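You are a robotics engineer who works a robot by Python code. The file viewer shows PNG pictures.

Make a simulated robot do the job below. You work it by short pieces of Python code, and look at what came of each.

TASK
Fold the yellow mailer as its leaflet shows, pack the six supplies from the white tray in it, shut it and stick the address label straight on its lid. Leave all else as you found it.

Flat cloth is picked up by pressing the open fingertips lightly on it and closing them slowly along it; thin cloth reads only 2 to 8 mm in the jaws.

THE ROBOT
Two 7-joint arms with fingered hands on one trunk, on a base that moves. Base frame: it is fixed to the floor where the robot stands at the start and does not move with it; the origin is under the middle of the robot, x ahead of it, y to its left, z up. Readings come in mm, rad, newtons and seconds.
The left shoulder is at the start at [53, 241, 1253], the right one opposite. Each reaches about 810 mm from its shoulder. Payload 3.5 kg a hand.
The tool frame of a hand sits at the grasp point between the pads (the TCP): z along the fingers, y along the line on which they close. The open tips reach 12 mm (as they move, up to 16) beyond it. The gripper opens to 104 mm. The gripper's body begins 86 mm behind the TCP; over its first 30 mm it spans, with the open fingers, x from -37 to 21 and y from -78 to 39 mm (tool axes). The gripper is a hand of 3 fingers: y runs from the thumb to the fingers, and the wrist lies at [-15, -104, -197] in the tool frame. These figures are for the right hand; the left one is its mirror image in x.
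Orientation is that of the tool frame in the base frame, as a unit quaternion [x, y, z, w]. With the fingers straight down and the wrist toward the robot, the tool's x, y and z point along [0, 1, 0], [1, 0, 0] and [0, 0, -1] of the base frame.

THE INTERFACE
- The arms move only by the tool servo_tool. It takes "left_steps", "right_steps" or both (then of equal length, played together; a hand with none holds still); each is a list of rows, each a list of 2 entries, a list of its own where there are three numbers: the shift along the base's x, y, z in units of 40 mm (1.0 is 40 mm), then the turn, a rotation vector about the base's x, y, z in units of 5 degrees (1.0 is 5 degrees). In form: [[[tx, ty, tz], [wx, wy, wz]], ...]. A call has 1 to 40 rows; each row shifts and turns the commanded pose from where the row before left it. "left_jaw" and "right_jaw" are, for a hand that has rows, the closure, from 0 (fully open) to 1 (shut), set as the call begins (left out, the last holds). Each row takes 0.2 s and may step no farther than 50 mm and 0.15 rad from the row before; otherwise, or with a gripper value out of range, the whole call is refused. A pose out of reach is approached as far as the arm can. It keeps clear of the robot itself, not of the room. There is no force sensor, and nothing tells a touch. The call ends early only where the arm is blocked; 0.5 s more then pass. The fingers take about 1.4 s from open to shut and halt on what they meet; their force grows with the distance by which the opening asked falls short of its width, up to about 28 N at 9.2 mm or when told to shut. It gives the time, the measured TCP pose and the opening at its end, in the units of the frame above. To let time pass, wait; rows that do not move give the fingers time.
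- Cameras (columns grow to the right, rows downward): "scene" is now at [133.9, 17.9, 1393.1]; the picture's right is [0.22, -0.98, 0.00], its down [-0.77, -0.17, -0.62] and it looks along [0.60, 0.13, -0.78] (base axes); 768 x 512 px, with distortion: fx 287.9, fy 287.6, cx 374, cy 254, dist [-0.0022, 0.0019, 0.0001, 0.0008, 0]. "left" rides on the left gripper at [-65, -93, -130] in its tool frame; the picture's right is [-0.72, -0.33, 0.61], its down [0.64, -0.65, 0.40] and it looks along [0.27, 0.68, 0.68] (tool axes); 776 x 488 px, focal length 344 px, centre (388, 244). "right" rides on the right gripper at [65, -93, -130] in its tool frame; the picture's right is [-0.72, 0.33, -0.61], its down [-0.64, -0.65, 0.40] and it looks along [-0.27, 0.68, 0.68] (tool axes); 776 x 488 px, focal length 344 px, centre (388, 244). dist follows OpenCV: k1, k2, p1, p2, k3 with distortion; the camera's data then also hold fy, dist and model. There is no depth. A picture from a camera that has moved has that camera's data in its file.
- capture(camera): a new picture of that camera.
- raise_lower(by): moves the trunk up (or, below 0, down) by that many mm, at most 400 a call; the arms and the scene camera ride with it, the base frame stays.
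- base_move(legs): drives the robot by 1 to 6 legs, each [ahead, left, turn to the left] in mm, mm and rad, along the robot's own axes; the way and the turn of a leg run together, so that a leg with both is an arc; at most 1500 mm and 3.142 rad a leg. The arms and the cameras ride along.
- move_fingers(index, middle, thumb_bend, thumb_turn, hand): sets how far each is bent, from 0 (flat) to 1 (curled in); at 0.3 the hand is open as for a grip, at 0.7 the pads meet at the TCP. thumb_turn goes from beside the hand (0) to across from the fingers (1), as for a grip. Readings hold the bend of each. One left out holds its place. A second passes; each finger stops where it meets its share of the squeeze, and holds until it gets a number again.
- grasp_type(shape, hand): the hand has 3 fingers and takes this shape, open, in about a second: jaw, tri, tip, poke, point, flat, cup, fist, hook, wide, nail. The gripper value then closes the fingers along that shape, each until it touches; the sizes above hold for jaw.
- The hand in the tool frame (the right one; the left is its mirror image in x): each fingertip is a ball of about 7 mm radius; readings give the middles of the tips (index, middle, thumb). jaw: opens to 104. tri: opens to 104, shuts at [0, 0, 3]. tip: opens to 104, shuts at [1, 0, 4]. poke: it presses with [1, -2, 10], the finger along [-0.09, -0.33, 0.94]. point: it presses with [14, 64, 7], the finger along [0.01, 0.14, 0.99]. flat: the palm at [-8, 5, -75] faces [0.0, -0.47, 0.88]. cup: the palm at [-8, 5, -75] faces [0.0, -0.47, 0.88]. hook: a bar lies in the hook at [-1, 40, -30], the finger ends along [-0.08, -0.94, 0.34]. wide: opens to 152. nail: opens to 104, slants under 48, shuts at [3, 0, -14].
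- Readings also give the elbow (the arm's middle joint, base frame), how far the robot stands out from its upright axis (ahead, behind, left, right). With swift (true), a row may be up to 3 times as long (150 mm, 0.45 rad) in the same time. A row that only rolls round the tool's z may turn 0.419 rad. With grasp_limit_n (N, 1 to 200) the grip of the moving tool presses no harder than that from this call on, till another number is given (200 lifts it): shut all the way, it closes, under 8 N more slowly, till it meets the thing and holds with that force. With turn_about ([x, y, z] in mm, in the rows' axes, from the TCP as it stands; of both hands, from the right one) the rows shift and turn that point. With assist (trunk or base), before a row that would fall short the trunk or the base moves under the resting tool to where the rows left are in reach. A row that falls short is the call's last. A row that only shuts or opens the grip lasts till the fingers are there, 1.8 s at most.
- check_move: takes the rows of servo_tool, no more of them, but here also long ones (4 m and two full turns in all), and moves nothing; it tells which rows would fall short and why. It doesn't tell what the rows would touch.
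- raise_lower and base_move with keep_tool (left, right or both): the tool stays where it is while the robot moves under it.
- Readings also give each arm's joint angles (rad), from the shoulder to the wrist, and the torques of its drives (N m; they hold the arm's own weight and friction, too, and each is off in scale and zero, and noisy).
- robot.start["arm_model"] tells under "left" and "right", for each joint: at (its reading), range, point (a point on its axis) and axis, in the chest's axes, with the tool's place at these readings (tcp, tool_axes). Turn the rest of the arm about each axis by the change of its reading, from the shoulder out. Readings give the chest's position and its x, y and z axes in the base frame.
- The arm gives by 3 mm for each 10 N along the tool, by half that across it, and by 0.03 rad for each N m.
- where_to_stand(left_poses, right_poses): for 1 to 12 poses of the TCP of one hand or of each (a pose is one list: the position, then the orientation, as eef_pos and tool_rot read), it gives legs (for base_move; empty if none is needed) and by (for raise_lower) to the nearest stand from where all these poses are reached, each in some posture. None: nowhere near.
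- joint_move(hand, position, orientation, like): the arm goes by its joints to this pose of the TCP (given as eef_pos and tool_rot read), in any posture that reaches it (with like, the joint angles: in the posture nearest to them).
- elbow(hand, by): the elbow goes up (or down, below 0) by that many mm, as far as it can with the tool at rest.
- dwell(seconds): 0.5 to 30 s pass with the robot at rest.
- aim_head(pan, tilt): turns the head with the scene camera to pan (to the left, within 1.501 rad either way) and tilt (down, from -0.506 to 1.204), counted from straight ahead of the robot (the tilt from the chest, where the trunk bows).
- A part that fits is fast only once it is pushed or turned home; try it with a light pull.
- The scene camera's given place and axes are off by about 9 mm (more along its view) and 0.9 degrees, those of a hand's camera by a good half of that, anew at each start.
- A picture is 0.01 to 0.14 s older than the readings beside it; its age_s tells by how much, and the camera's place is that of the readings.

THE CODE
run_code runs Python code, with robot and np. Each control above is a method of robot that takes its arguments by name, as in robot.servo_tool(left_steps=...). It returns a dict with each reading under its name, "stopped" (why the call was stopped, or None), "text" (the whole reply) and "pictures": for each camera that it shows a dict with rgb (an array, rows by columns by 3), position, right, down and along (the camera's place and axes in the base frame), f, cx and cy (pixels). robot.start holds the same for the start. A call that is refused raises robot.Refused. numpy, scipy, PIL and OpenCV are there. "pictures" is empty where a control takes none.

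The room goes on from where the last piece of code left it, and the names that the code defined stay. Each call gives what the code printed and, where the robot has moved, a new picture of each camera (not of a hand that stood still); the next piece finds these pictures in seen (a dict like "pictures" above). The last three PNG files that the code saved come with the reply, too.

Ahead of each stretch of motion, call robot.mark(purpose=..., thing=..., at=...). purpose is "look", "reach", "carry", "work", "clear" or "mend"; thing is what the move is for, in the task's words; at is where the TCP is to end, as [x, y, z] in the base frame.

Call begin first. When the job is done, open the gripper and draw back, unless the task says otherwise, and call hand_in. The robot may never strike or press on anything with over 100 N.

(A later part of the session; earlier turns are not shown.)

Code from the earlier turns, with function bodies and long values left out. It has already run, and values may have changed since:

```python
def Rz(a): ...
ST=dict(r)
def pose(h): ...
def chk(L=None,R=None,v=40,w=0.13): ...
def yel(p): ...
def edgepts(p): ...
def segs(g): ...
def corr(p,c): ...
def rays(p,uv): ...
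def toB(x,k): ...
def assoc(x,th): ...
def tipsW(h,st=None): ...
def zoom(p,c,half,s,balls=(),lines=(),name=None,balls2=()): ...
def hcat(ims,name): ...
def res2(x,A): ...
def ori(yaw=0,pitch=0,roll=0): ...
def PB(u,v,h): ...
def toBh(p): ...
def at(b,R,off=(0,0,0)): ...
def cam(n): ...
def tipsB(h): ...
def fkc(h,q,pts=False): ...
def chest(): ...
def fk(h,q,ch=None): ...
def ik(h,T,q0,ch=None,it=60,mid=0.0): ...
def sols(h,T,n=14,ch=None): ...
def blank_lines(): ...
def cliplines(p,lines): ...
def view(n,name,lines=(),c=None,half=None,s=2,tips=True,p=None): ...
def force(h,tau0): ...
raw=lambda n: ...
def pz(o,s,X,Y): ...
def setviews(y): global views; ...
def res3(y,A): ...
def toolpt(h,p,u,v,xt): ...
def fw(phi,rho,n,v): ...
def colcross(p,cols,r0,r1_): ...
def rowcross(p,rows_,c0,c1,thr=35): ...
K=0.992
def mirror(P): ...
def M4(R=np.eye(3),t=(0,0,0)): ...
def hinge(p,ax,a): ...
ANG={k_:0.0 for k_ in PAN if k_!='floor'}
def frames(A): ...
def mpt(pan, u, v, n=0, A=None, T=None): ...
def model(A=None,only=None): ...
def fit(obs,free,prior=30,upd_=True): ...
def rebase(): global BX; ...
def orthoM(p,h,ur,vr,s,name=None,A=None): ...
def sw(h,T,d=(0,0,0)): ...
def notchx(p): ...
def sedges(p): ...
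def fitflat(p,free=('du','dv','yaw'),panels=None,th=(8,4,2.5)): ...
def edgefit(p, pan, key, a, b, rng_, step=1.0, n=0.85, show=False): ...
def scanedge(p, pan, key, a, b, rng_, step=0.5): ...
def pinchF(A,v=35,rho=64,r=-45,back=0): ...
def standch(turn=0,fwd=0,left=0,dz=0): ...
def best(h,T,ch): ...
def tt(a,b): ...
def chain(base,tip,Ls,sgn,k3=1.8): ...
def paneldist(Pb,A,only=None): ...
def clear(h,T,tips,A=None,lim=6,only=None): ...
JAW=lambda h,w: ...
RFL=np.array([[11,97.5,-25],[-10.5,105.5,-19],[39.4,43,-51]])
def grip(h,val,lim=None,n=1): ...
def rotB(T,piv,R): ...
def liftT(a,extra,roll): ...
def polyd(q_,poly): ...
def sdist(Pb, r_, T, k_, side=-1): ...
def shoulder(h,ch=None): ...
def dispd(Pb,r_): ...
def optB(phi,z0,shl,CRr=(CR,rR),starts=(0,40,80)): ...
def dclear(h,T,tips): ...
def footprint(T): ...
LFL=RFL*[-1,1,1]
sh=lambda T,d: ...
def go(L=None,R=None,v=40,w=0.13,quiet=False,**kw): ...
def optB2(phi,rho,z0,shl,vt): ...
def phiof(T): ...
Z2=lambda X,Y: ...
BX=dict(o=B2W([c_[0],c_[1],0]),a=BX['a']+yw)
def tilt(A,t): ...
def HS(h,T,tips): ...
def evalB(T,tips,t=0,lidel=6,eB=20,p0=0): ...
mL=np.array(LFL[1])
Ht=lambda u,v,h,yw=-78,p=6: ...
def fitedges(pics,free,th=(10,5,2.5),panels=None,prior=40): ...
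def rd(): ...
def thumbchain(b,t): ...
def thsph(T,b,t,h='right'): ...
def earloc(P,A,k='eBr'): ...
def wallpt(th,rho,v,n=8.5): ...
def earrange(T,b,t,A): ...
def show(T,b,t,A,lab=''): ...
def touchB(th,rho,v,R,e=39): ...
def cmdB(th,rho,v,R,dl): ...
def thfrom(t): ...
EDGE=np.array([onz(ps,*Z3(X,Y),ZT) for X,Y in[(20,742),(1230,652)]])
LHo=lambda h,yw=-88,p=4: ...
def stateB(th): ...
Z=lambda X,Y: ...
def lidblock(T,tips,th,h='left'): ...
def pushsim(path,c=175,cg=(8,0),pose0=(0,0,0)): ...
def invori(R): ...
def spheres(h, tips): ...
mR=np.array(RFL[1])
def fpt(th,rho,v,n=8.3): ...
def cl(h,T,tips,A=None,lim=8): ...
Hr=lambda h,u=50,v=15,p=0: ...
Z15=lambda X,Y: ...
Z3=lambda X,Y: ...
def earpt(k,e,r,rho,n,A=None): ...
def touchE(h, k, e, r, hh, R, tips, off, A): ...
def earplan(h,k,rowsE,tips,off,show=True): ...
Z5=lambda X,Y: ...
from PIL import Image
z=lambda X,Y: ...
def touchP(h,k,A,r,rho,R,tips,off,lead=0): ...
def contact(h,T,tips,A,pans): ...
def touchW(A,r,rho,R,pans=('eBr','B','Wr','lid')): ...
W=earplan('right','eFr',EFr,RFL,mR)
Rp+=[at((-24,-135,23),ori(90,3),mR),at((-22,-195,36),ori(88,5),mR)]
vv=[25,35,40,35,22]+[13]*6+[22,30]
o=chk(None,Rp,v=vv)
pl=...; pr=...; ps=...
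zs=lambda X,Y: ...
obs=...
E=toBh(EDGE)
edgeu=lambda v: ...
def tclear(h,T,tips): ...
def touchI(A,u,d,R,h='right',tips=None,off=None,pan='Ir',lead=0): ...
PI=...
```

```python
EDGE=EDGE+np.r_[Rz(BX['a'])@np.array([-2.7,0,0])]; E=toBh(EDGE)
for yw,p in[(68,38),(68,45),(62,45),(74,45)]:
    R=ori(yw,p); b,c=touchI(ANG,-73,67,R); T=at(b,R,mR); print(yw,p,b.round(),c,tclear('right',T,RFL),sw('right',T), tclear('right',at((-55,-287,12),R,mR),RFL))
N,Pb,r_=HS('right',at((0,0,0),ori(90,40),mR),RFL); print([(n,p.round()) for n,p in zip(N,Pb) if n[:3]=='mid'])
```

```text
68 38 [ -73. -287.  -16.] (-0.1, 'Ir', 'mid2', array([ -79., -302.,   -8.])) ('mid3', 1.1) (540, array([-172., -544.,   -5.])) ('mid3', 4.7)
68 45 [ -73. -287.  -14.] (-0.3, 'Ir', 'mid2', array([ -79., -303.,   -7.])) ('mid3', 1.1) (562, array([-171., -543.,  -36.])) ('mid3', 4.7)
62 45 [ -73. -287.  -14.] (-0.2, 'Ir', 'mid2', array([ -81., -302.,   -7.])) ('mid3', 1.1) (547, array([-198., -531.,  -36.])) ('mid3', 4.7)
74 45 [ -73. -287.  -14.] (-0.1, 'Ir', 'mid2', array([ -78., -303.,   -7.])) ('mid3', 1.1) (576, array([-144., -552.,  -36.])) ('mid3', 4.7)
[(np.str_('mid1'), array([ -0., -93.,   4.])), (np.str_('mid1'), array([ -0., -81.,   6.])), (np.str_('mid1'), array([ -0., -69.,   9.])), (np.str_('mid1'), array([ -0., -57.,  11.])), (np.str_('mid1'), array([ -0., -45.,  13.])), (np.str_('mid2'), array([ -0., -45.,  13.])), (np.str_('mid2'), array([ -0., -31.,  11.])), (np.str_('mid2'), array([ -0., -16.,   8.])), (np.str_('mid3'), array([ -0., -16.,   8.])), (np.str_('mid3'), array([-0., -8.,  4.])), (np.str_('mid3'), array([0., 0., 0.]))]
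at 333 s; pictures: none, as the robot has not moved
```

```python
Lp=[at((8,-28,20),ori(-90,0),mL),at((28,-105,28),ori(-90,2),mL),at((40,-165,24),ori(-90,4),mL),at((40,-172,20),ori(-90,4),mL)]
Rp=[at((-35,-245,44),ori(84,12),mR),at((-62,-308,40),ori(78,24),mR),at((-82,-328,10),ori(74,36),mR),at((-80,-320,-14),ori(74,42),mR)]
At=dict(ANG,tp=5)
for TL,TR in zip(Lp,Rp): print(cl('left',TL,LFL,At,15),cl('right',TR,RFL,At,15),tclear('right',TR,RFL),sw('left',TL)[0],sw('right',TR)[0])
o=chk(Lp,Rp,v=35)
if 'every row' in o['text']:
    robot.mark(purpose='reach',thing='right inner wall of the mailer',at=Rp[-1][0].tolist())
    go(Lp,Rp,v=35)
    print(tipsB('left'),tipsB('right'),ST['right_bend'])
    ps=view('scene','s.png',model(),c=(420,260),half=(230,130),s=3.3)
    pr=view('right','r.png',model()); pl=view('left','l.png',model())
```

```text
{'floor': ('mid3', 4.3)} {} ('mid3', 36.7) 404 453
{'floor': ('mid3', 14.0)} {} ('mid3', 32.7) 443 505
{'Sr': ('mid3', 11.0)} {} ('mid3', 19.8) 481 556
{'Sr': ('mid3', 7.1)} {'table': ('mid3', -21.3)} ('mid3', 14.4) 486 586
right hand would fall short: row 9 (row 9: the arm is stretched; short by 6.0 mm and 0.017 rad; the last pose is in reach with the trunk moved by -100.0 mm; with assist the robot looks for a place from which the rows are in reach)
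left fingertips at the last pose, as now bent (base frame): [[454.0, 115.0, 846.0], [471.0, 97.0, 845.0], [444.0, 176.0, 868.0]]
right fingertips at the last pose, as now bent (base frame): [[288.0, -5.0, 805.0], [312.0, -9.0, 808.0], [235.0, -38.0, 786.0]]
at 333 s; pictures: scene
```

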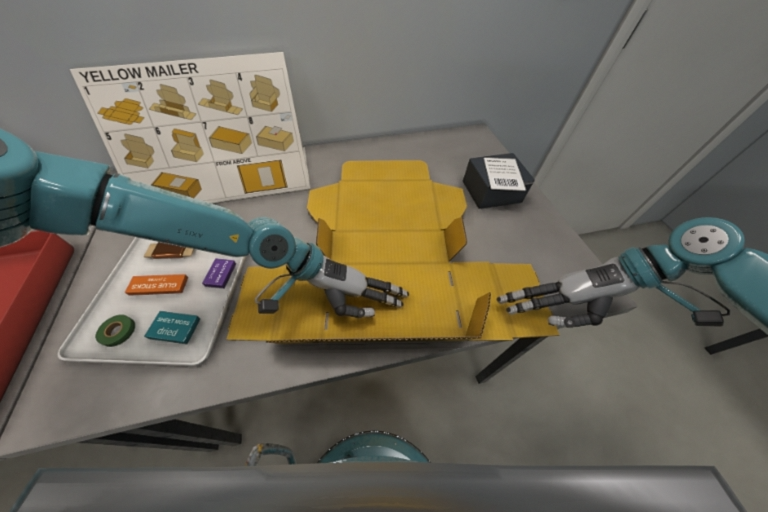

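```python
Rp=[at((-35,-245,44),ori(84,12),mR),at((-64,-305,40),ori(77,24),mR),at((-86,-322,10),ori(72,33),mR),at((-82,-316,-14),ori(72,37),mR)]
for TL,TR in zip(Lp,Rp): print(cl('left',TL,LFL,At,15),cl('right',TR,RFL,At,15),cl('right',TR,RFL,ANG,15),tclear('right',TR,RFL),sw('left',TL)[0],sw('right',TR)[0])
o=chk(Lp,Rp,v=35)
if 'every row' in o['text']:
    robot.mark(purpose='reach',thing='right inner wall of the mailer',at=Rp[-1][0].tolist())
    go(Lp,Rp,v=35)
    print(tipsB('left'),tipsB('right'),ST['right_bend'])
    ps=view('scene','s.png',model(),c=(420,260),half=(230,130),s=3.3)
    pr=view('right','r.png',model()); pl=view('left','l.png',model())
```

```text
{'floor': ('mid3', 4.3)} {} {} ('mid3', 36.7) 404 453
{'floor': ('mid3', 14.0)} {} {} ('mid3', 32.8) 443 499
{'Sr': ('mid3', 11.0)} {} {} ('mid3', 22.4) 481 536
{'Sr': ('mid3', 7.1)} {'table': ('mid3', -21.3)} {'Ir': ('mid3', 14.3), 'table': ('mid3', -21.3)} ('mid3', 15.5) 486 561
every row is in reach
left fingertips at the last pose, as now bent (base frame): [[454.0, 115.0, 846.0], [471.0, 97.0, 845.0], [444.0, 176.0, 868.0]]
right fingertips at the last pose, as now bent (base frame): [[288.0, 0.0, 806.0], [312.0, -4.0, 808.0], [232.0, -33.0, 792.0]]
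left [492.3 200.6 814.5] err [ 1.1 -0.1 -0.9] rot err [ 0.1  0.2 -0.2] w 50.5 q [1.607, 0.052, -2.138, 1.342, -1.007, 0.337, 2.449]
right [259.5 -57.  727. ] err [-2.3  0.5 -2. ] rot err [-0.2  0.3 -0.1] w 50.3 q [0.127, 0.812, -0.061, 0.707, 2.175, -1.712, -2.246]
[[  18.6 -162.    24.8]
 [  40.9 -172.1   19.7]
 [  -7.9 -105.8   45.5]] [[-108.  -319.6  -18.1]
 [ -83.8 -315.9  -15.6]
 [-151.8 -366.   -31.1]] [0.0, 0.0, 0.98, 0.06]
at 336 s; pictures: scene, right, left, s.png, r.png, l.png
```

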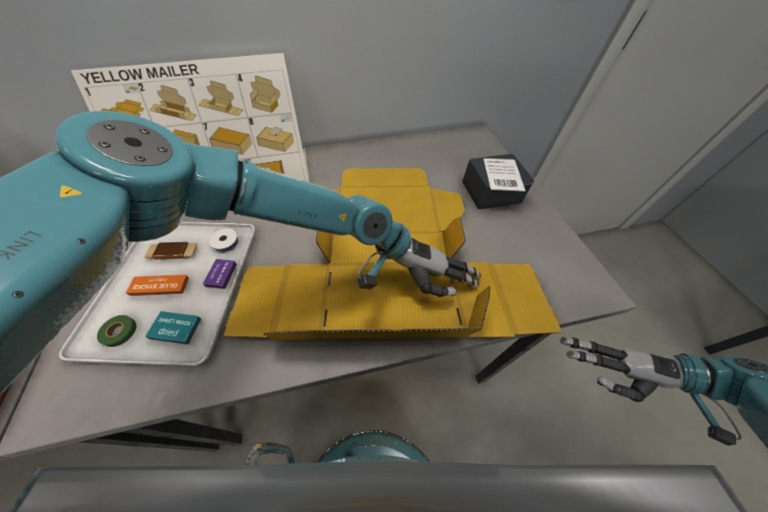

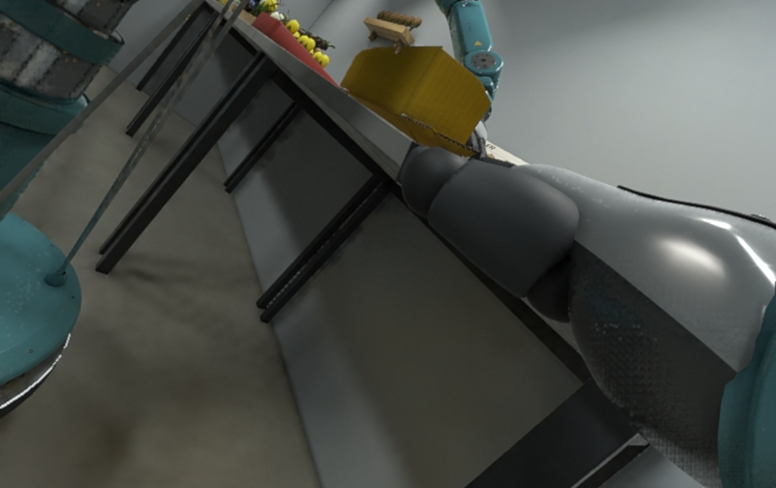

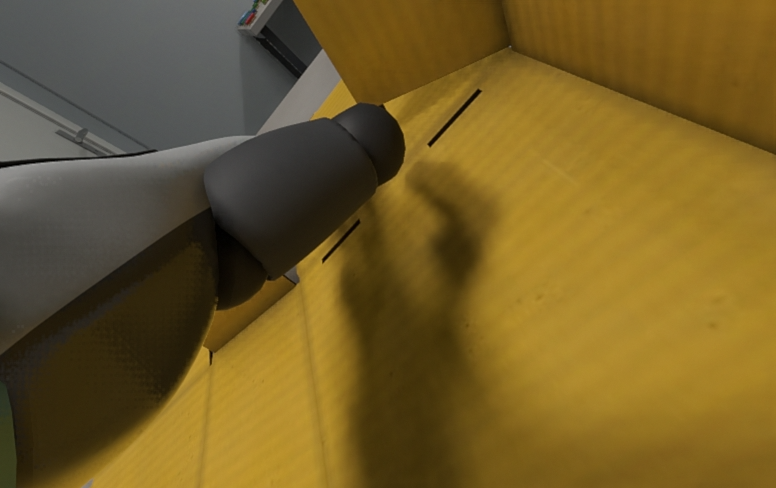

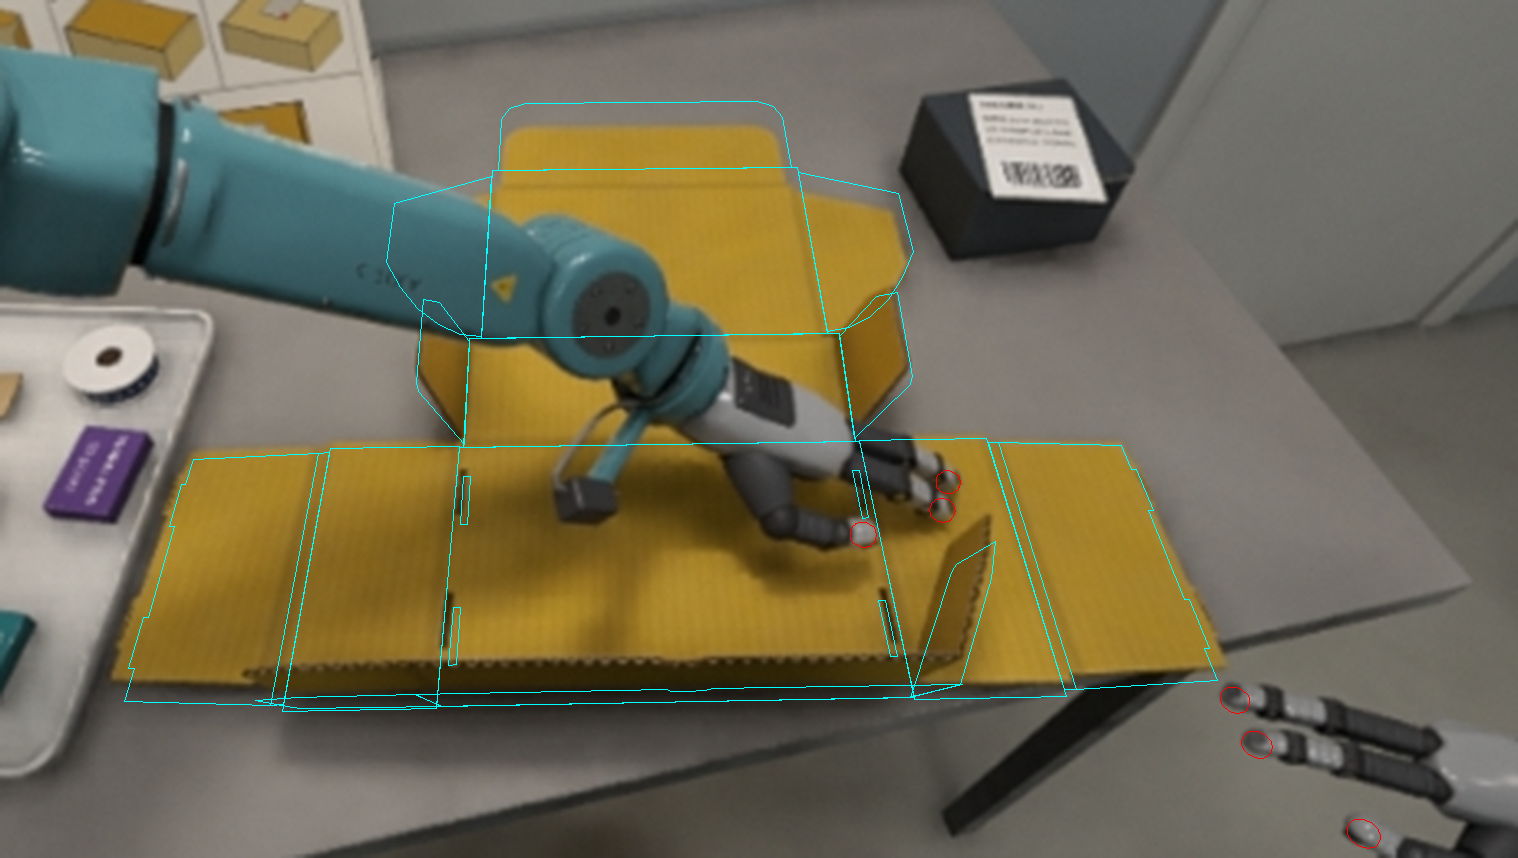

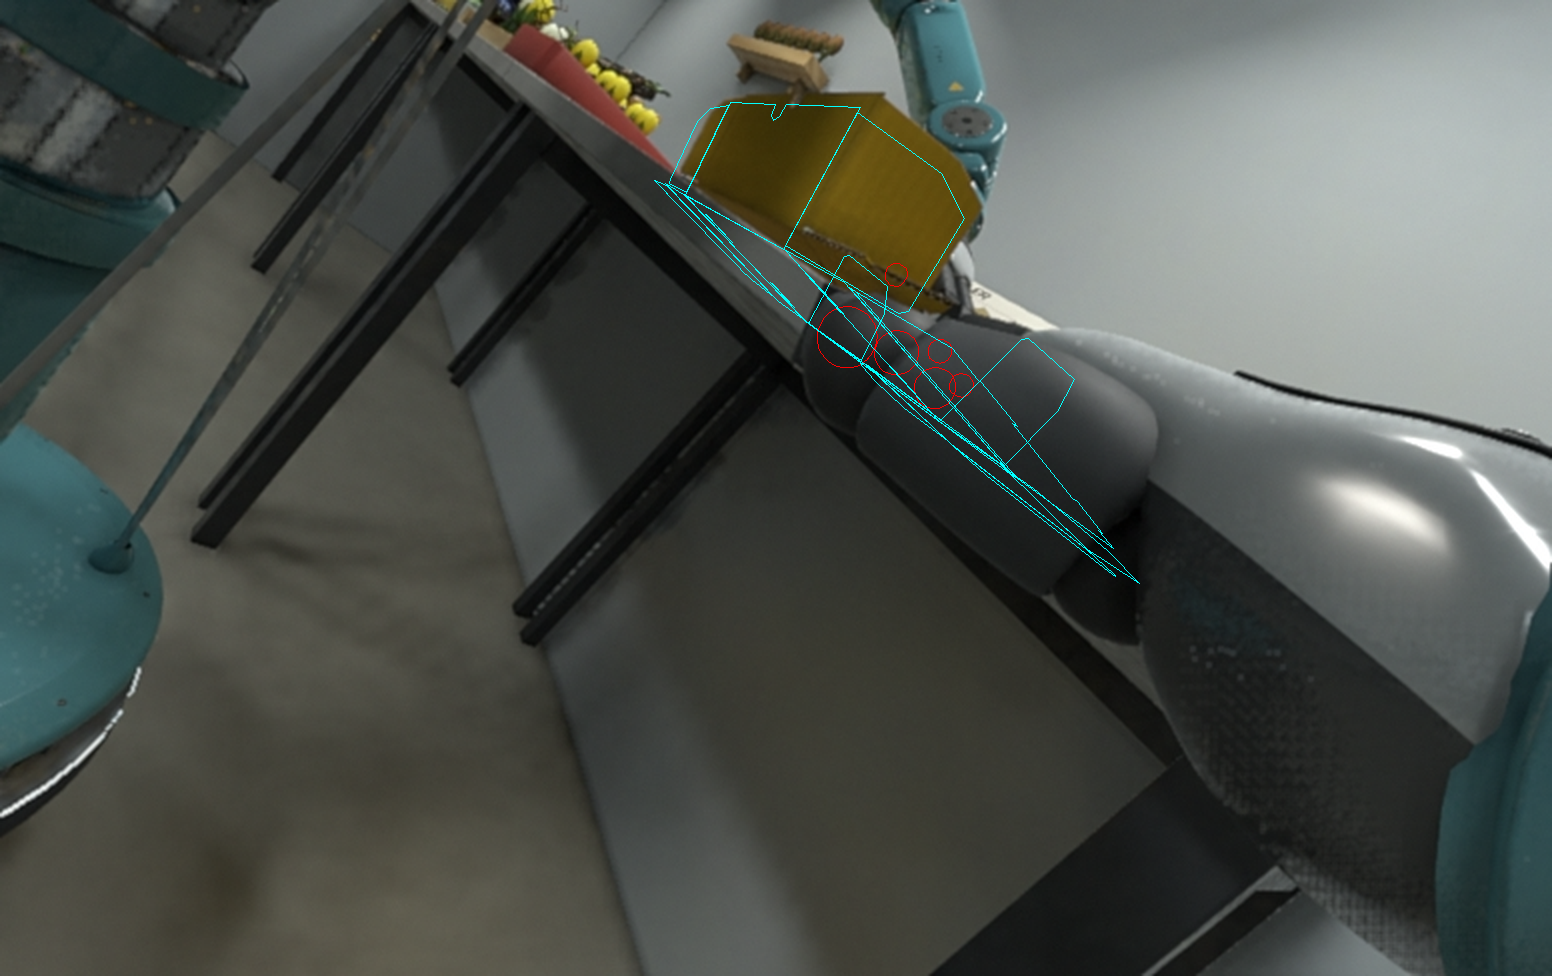

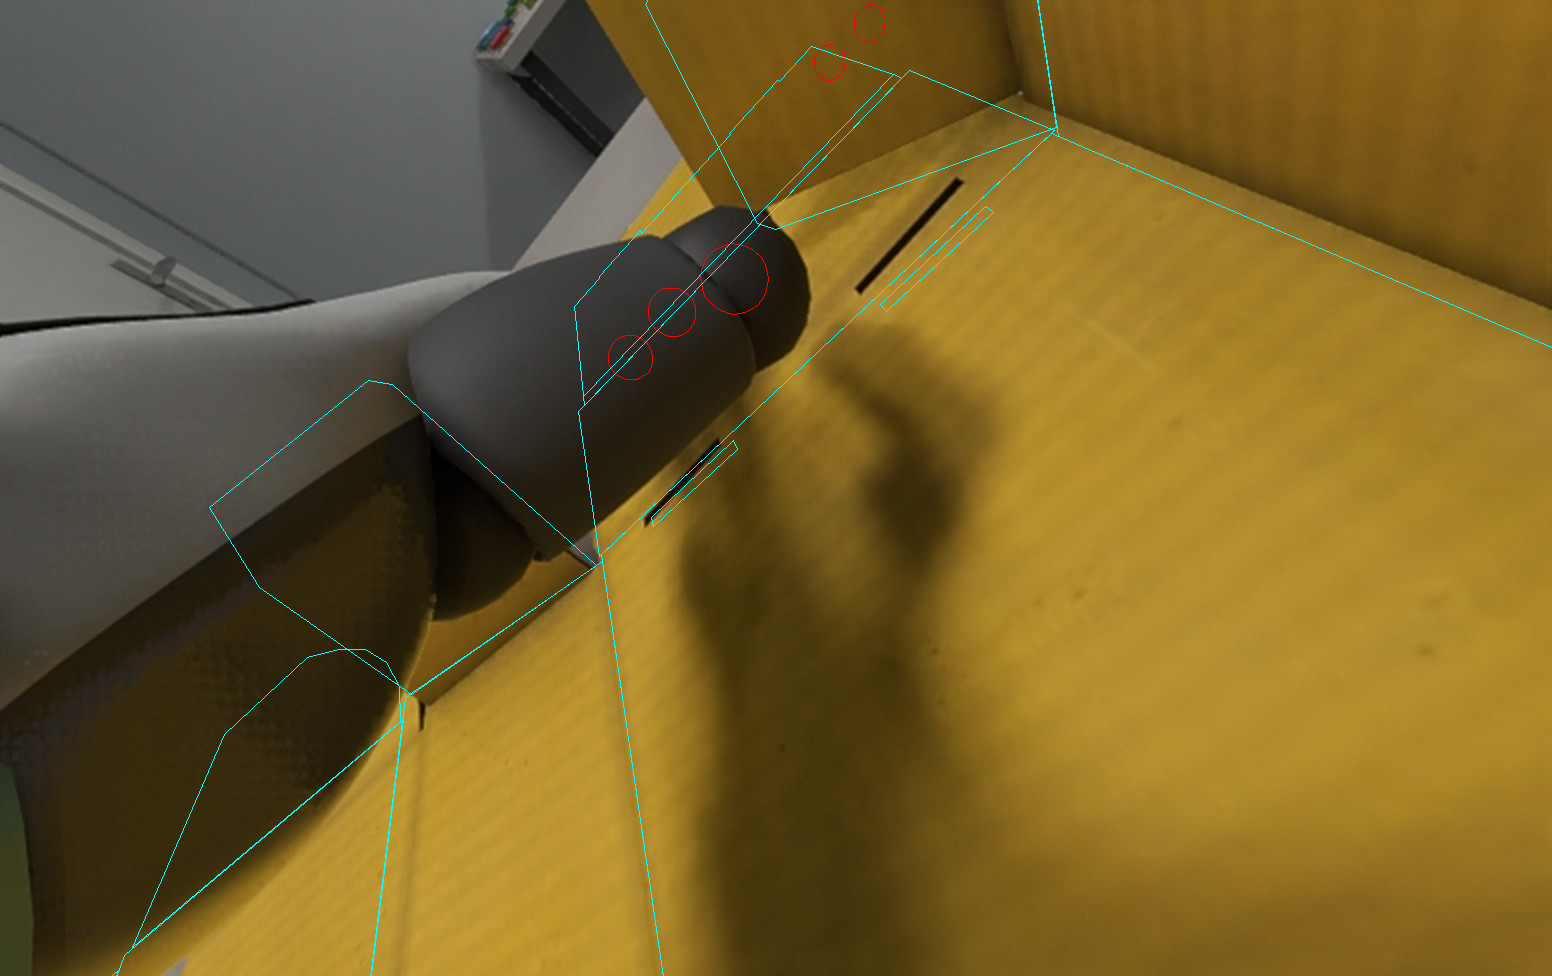

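```python
Rp=[at((-73,-292,-4),ori(72,37),mR),at((-71,-289,11),ori(72,35),mR),at((-58,-287,15),ori(73,32),mR),at((-56,-286,17),ori(74,31),mR)]
Lp=[None,None,at((40,-173,14),ori(-90,4),mL),at((40,-174,-14),ori(-90,4),mL)]
for ph,u,d,yw,p in PI[2:6]:
    A=dict(ANG,str=ph/2,Ir=ph/2); R=ori(yw,p); b,c=touchI(A,u,d,R,lead=3); Rp.append(at(b,R,mR))
for TR in Rp[:4]: print(tclear('right',TR,RFL))
vv=[20,12,14,14,11,11,11,11]
o=chk(Lp,Rp,v=vv)
if 'every row' in o['text']:
    robot.mark(purpose='work',thing='right inner wall of the mailer',at=Rp[-1][0].tolist())
    go(Lp,Rp,v=vv)
    print(tipsB('left'),tipsB('right'),ST['right_bend'])
    ANG.update(str=50,Ir=50)
    ps=view('scene','s.png',model(),c=(450,280),half=(130,90),s=5.5)
    pr=view('right','r.png',model()); pl=view('left','l.png',model())
```

```text
('mid3', 2.0)
('mid3', 5.6)
('mid3', 7.7)
('mid3', 9.7)
every row is in reach
left fingertips at the last pose, as now bent (base frame): [[453.0, 113.0, 813.0], [472.0, 96.0, 809.0], [444.0, 174.0, 834.0]]
right fingertips at the last pose, as now bent (base frame): [[375.0, 75.0, 890.0], [400.0, 78.0, 888.0], [331.0, 29.0, 906.0]]
left [493.2 198.  789.5] err [ 2.5 -0.8  8.1] rot err [-3.2  0.5  0.2] w 52.1 q [1.484, 0.077, -2.066, 1.281, -1.042, 0.325, 2.353]
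right [356.  -14.9 854.7] err [-1.  -0.5  2.1] rot err [-0.5 -0.2  0.3] w 50.6 q [0.255, 1.11, -0.243, 1.646, 1.899, -1.389, -1.484]
[[  19.8 -164.3    6.6]
 [  43.3 -175.7    4.7]
 [  -6.7 -105.2   22.1]] [[ -45.1 -221.4   72.3]
 [ -15.4 -206.    80.2]
 [ -73.9 -278.4   86.2]] [0.0, 0.0, 0.98, 0.06]
at 341 s; pictures: scene, right, left, s.png, r.png, l.png
```

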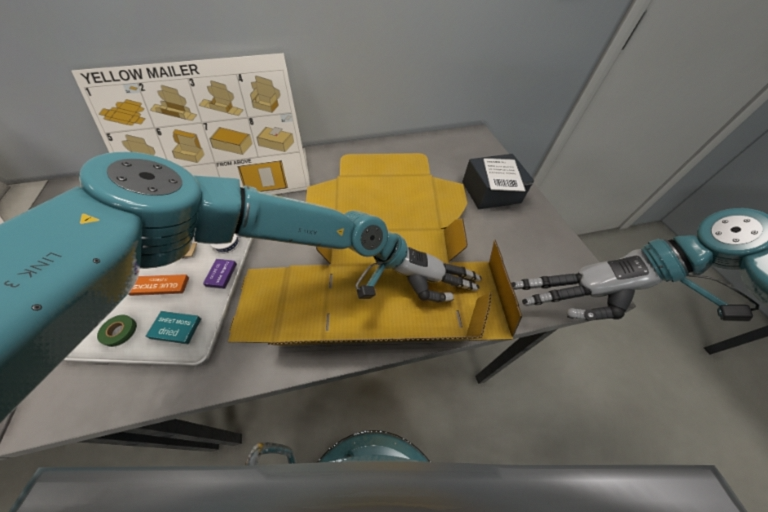

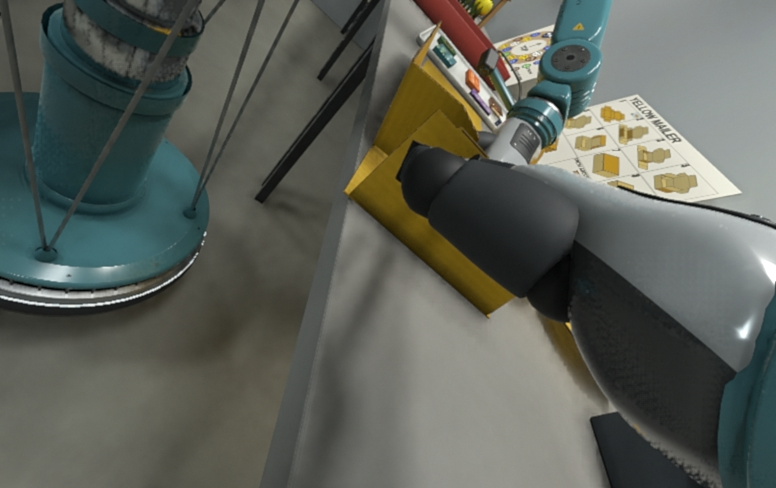

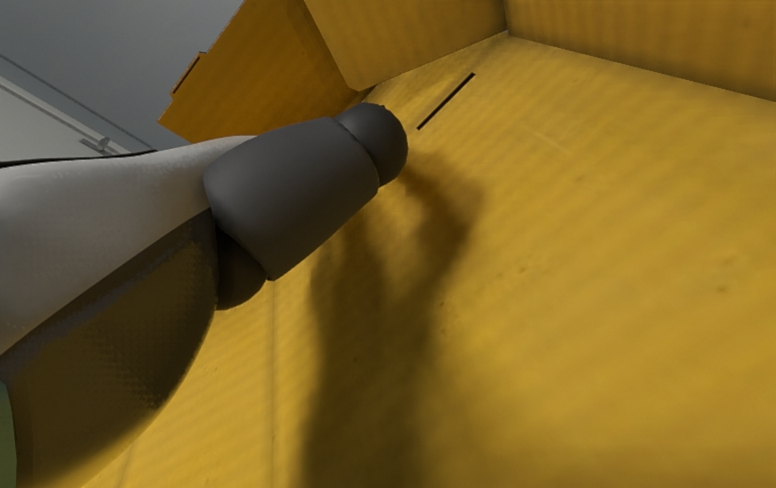

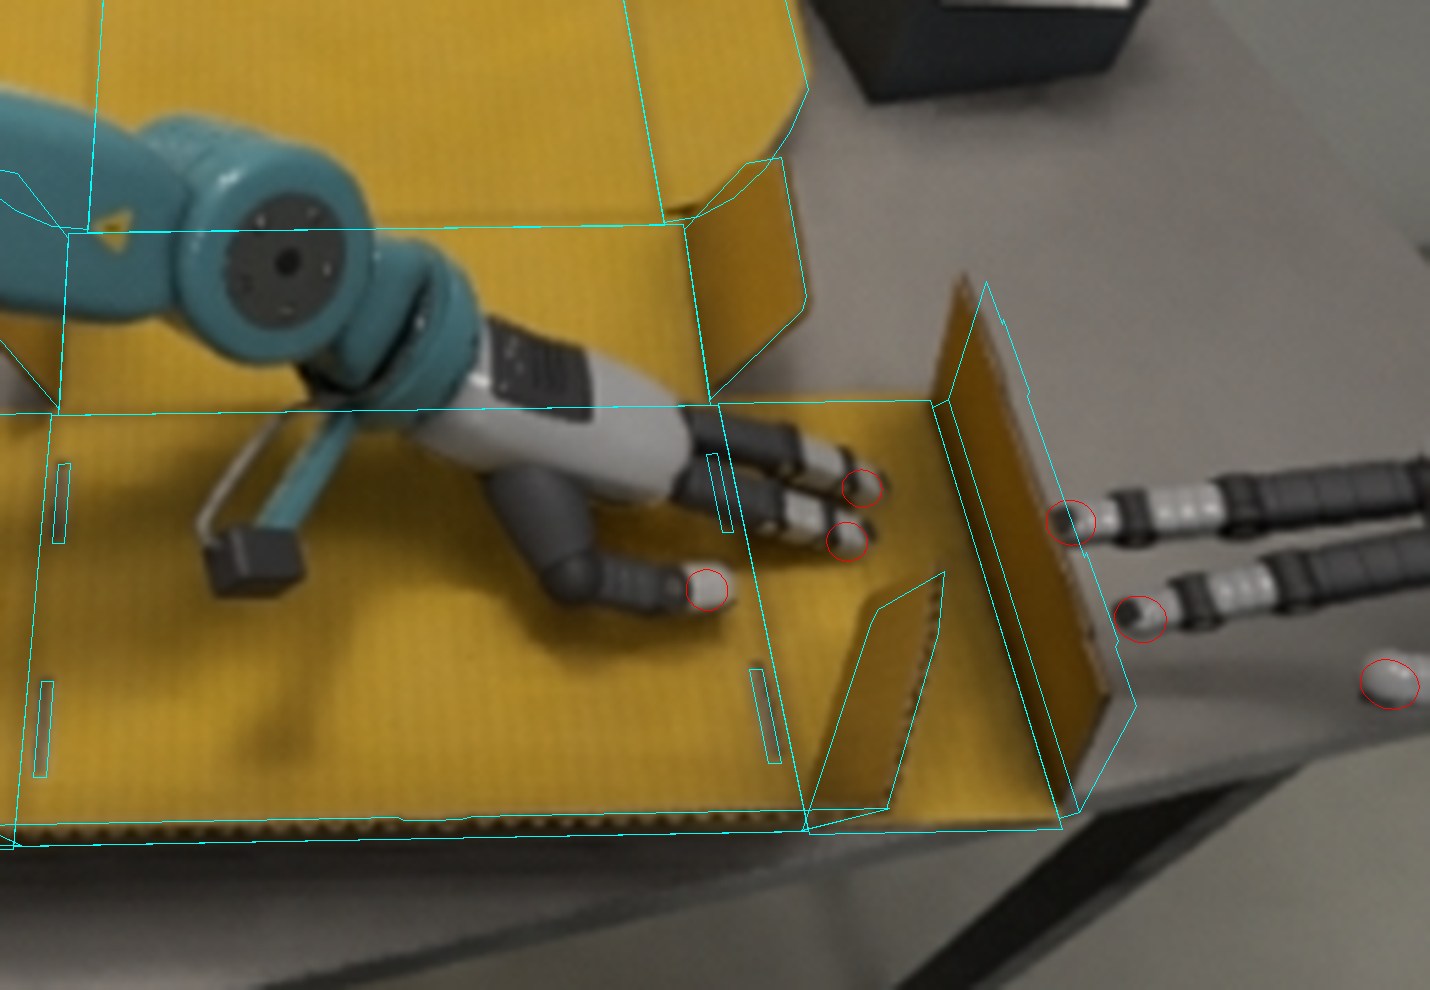

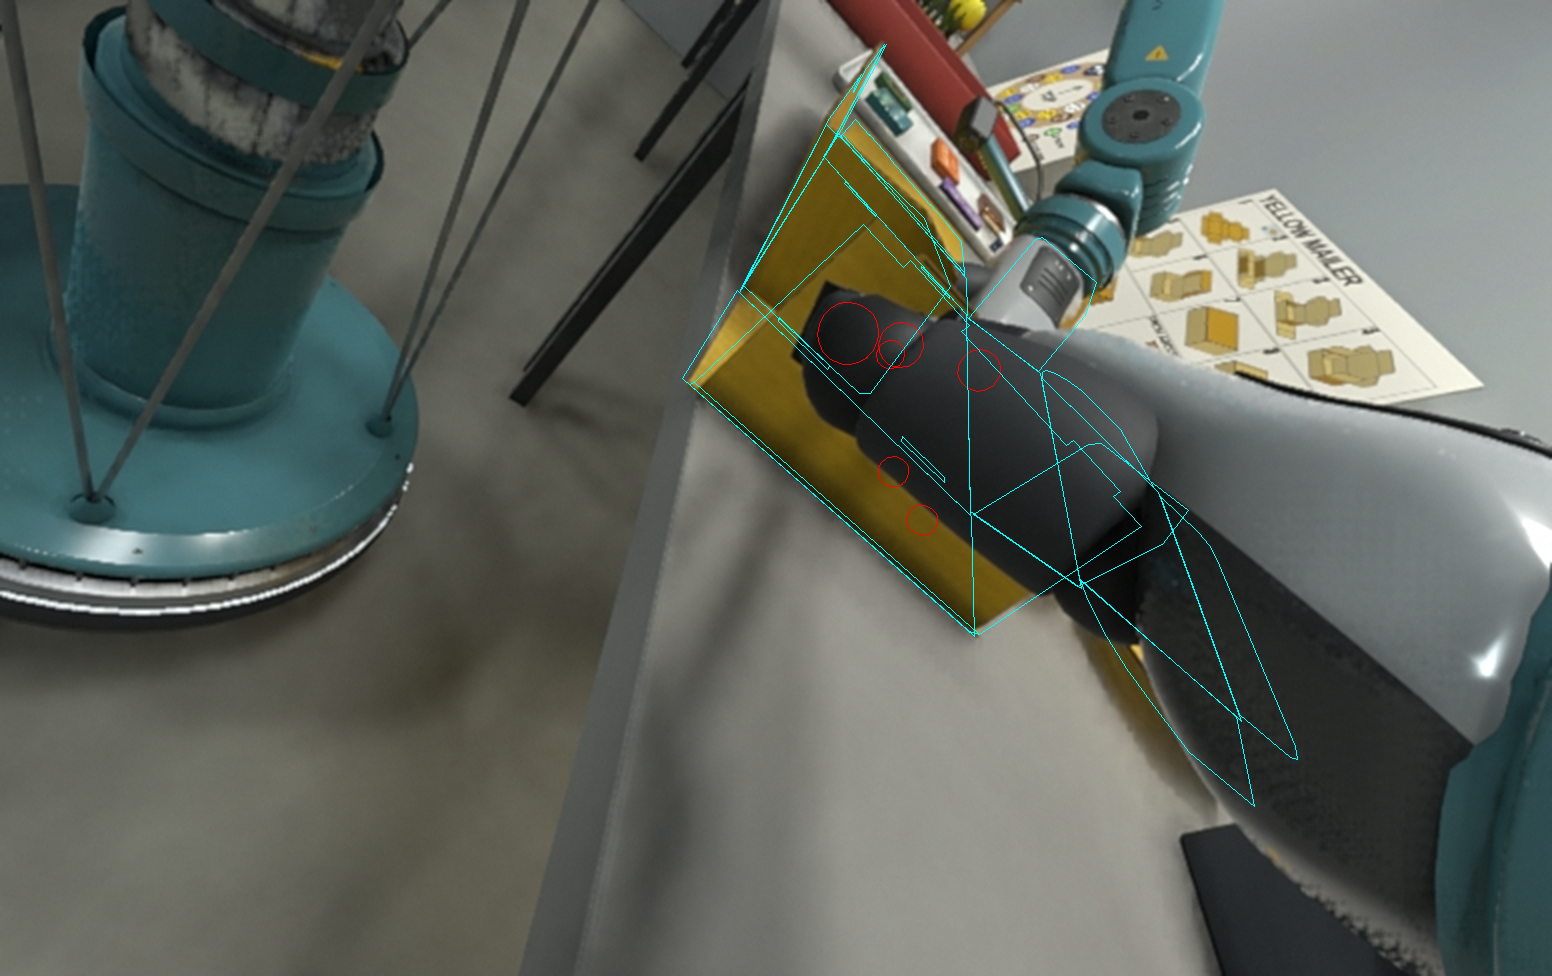

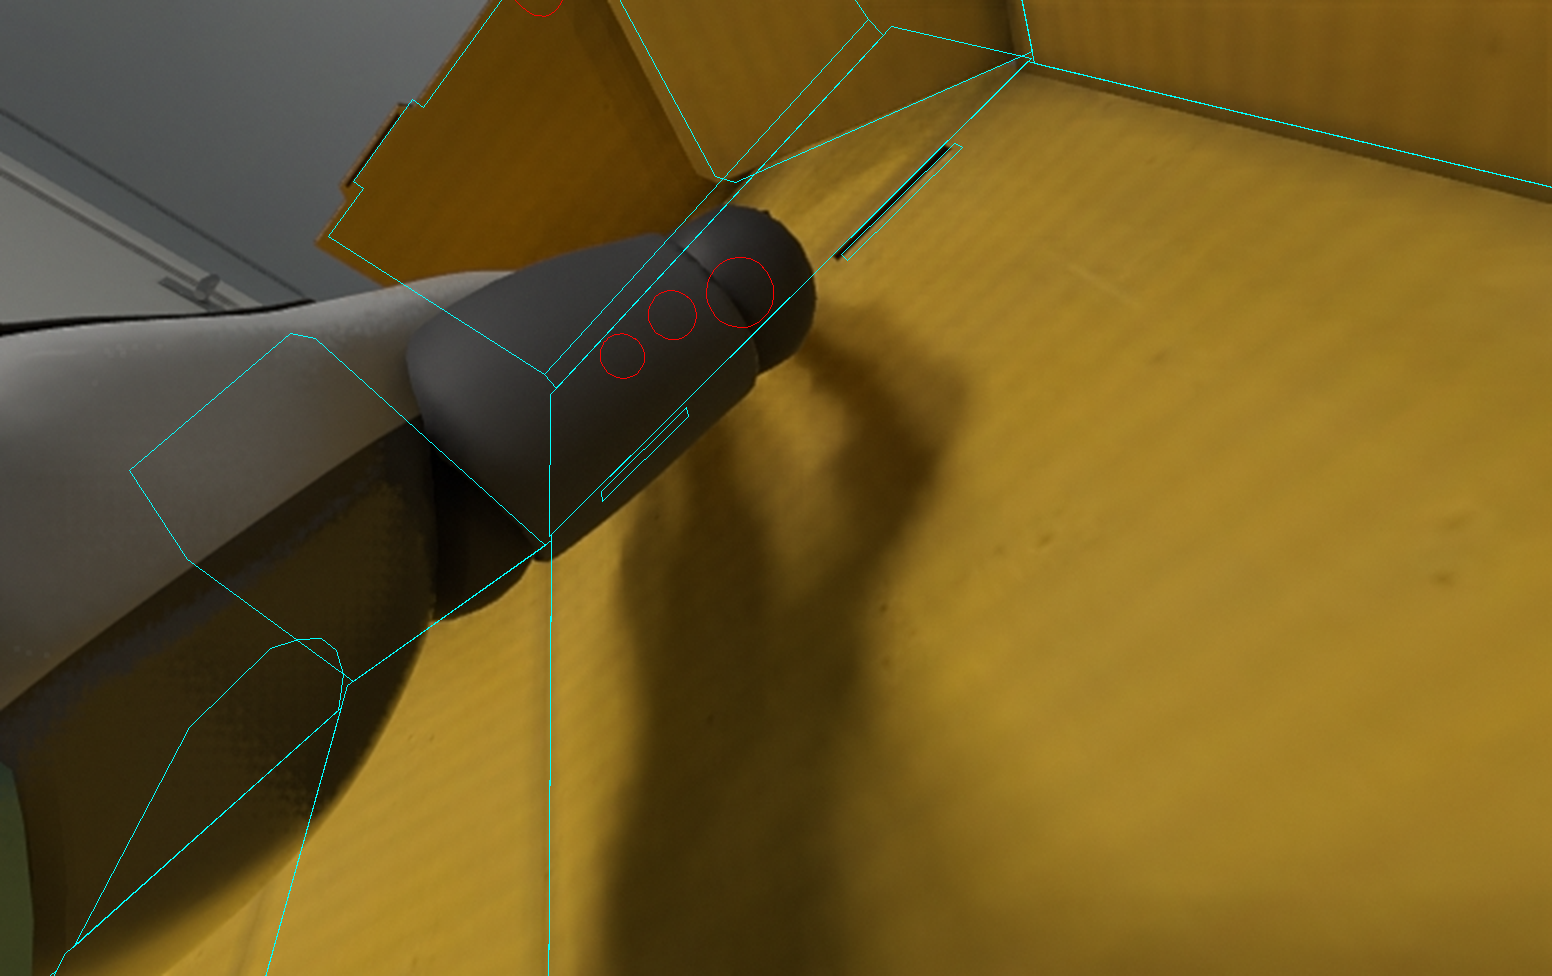

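```python
zs=lambda X,Y:pz((320,190),5.5,X,Y)
obs=[(ps,zs(964,272),('Ir',79,-302)),(ps,zs(1109,699),('Ir',-79,-302)),(pl,z(315,242),('Ir',79,-302)),(pl,z(399,104),('Ir',30,-305)),(pr,z(878,222),('Ir',-79,-302)),(pr,z(690,384),('Sr',-86,-215)),(pr,z(978,634),('Sr',86,-215)),
(pl,z(947,146),('floor',-62,-124)),(pl,z(837,258),('floor',-27.5,-124)),(ps,zs(720,400),('floor',85,-131)),(ps,zs(930,394),('Sr',86,-215)),(ps,zs(1063,822),('Sr',-86,-215))]
fit(obs,['du','dv','yaw','str','Ir'],prior=100)
zoom(pr,(355,185),(25,20),18,[],[],'a.png'); zoom(pr,(490,312),(25,20),18,[],[],'b.png')
ia,ib=Image.open('a.png'),Image.open('b.png'); im=Image.new('RGB',(1800,720)); im.paste(ia,(0,0)); im.paste(ib,(900,0)); im.save('r.png')
view('scene','s.png',model(),c=(500,290),half=(50,60),s=9,p=ps)
```

```text
{'du': -0.2, 'dv': -1.6, 'yaw': 0.7, 'str': 99.9, 'Ir': 0.9} res [0.9 2.3 1.9 0.5 2.7 2.6 3.  2.3 1.7 0.5 0.2 0.9]
at 341 s; pictures: b.png, r.png, s.png
```

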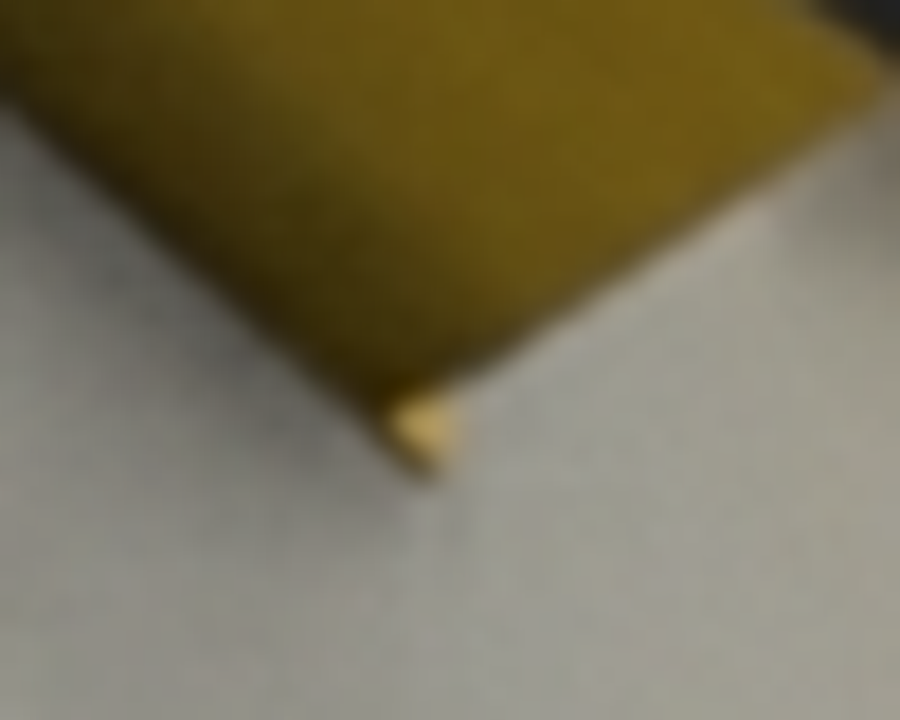

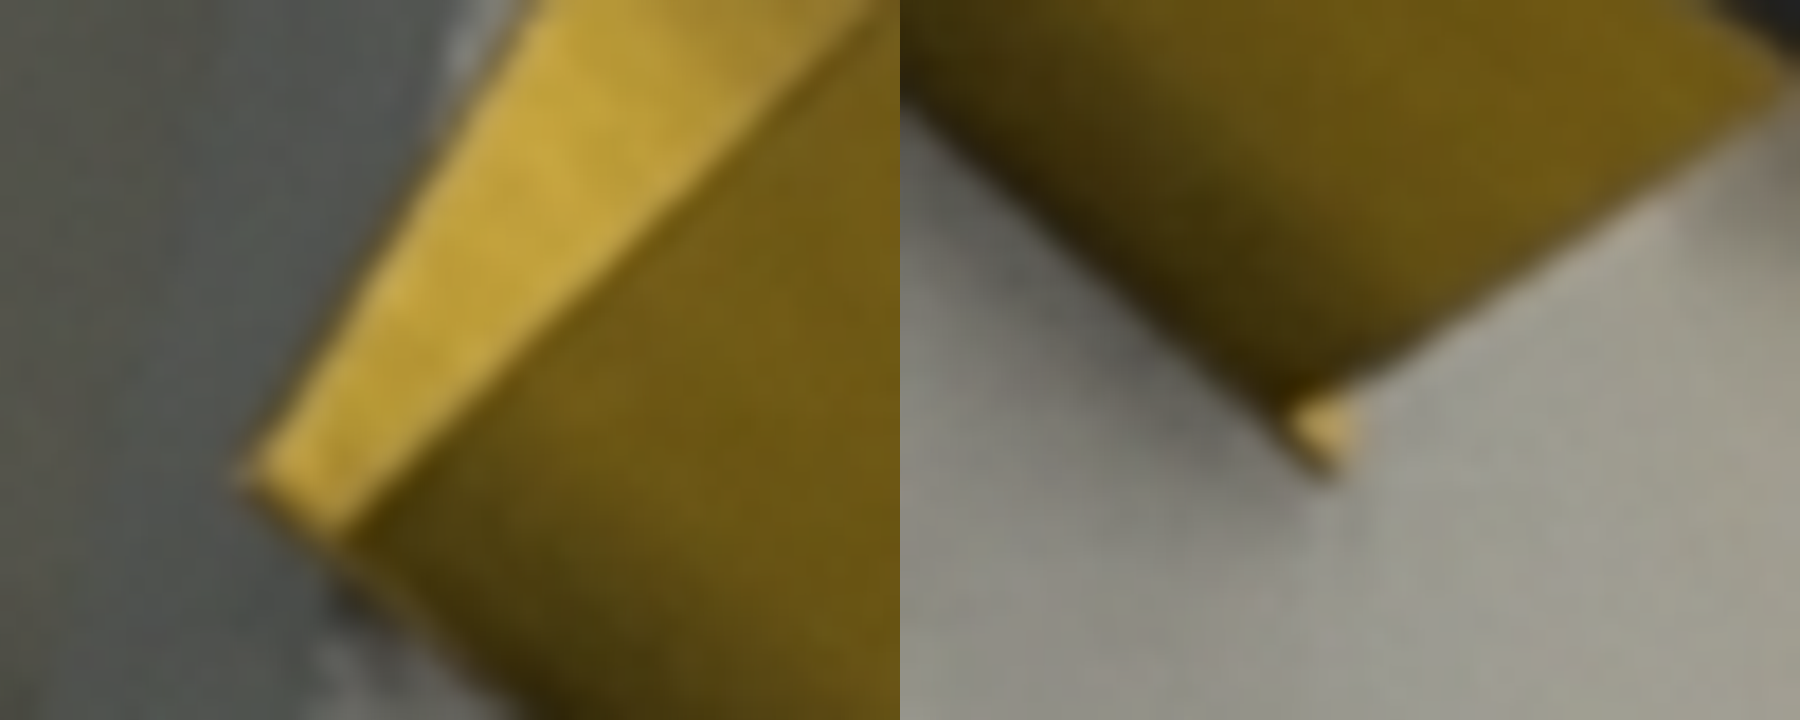

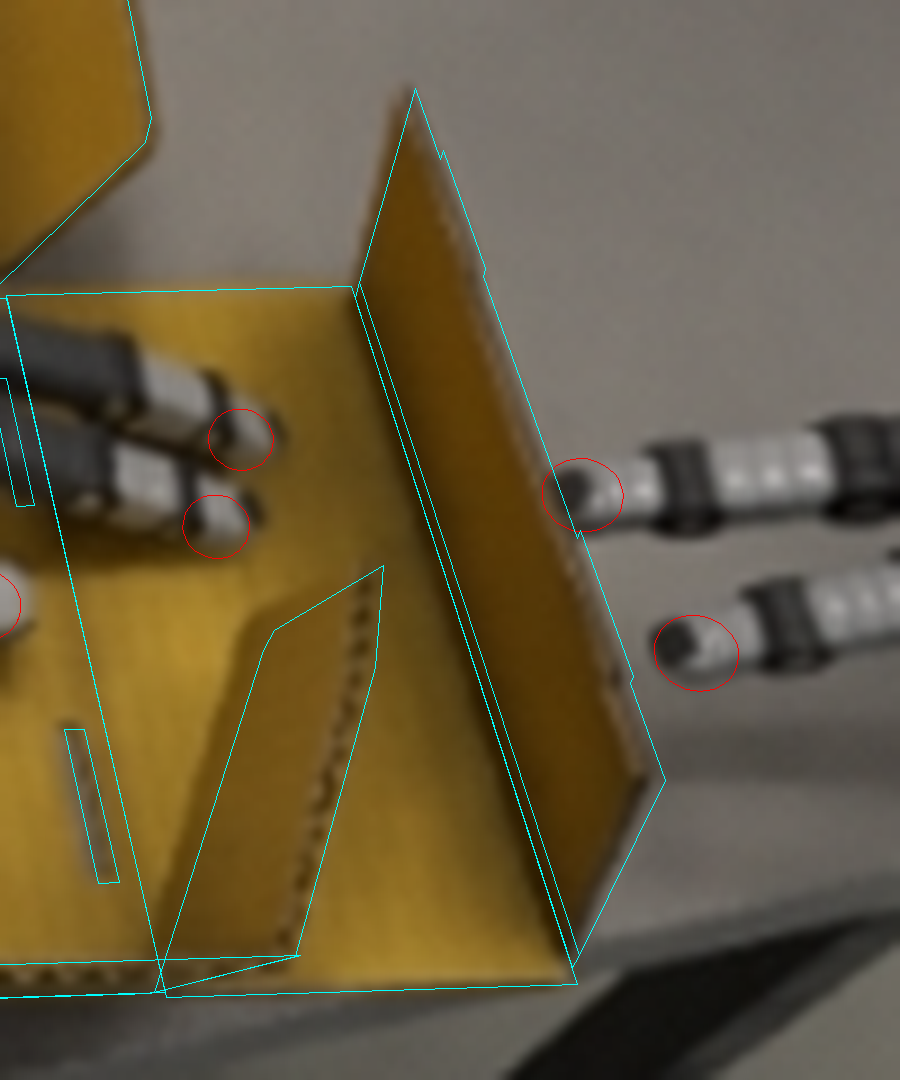

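```python
rebase()
Rp=[]
for ph,u,d,yw,p in[(114,-20,48,89,8),(132,-18,46,90,6),(150,-16,46,90,6)]:
    A=dict(ANG,str=100,Ir=ph-100); R=ori(yw,p); b,c=touchI(A,u,d,R,lead=3); Rp.append(at(b,R,mR))
    N,Pb,r_=HS('left',pose('left'),np.array(ST['left_fingertips'])); print(ph,b.round(),c,cl('right',Rp[-1],RFL,A,10),'left',(paneldist(Pb,A,['Ir'])['Ir']-r_).min().round(1))
o=chk(None,Rp,v=9)
if 'every row' in o['text']:
    robot.mark(purpose='work',thing='right inner wall of the mailer',at=Rp[-1][0].tolist())
    go(None,Rp,v=9)
    print(tipsB('left'),tipsB('right'),ST['right_bend'])
    ANG.update(str=100,Ir=48)
    ps=view('scene','s.png',model(),c=(480,290),half=(70,60),s=9)
    pr=view('right','r.png',model()); pl=view('left','l.png',model())
```

```text
{'o': array([482.24, 272.96,   0.  ]), 'a': np.float64(-16.278144972361368)}
114 [ -20. -197.   54.] (-0.2, 'Ir', 'mid3', array([ -20., -268.,   -7.])) {'Ir': ('mid3', -3.2)} left 27.2
132 [ -18. -185.   45.] (-0.1, 'Ir', 'mid3', array([ -18., -266.,   -7.])) {'Ir': ('mid3', -3.2)} left 19.0
150 [ -16. -175.   35.] (-0.1, 'Ir', 'mid3', array([ -16., -266.,   -7.])) {'eFr': ('mid3', 5.4), 'Ir': ('mid3', -3.2)} left -0.9
every row is in reach
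right fingertips at the last pose, as now bent (base frame): [[394.0, 107.0, 861.0], [423.0, 115.0, 865.0], [352.0, 59.0, 879.0]]
right [378.5  14.8 828.5] err [-0.5  1.   1.7] rot err [ 0.1  0.  -0.1] w 50.7 q [0.365, 0.998, -0.363, 1.646, 1.754, -1.388, -1.422]
[[  18.2 -163.7    4.4]
 [  40.  -176.1    4.1]
 [  -8.9 -105.8   22.3]] [[ -39.1 -184.2   41.5]
 [ -24.2 -176.5   33. ]
 [ -65.9 -242.    59.1]] [0.0, 0.02, 0.99, 0.05]
at 343 s; pictures: scene, right, s.png, r.png, l.png
```

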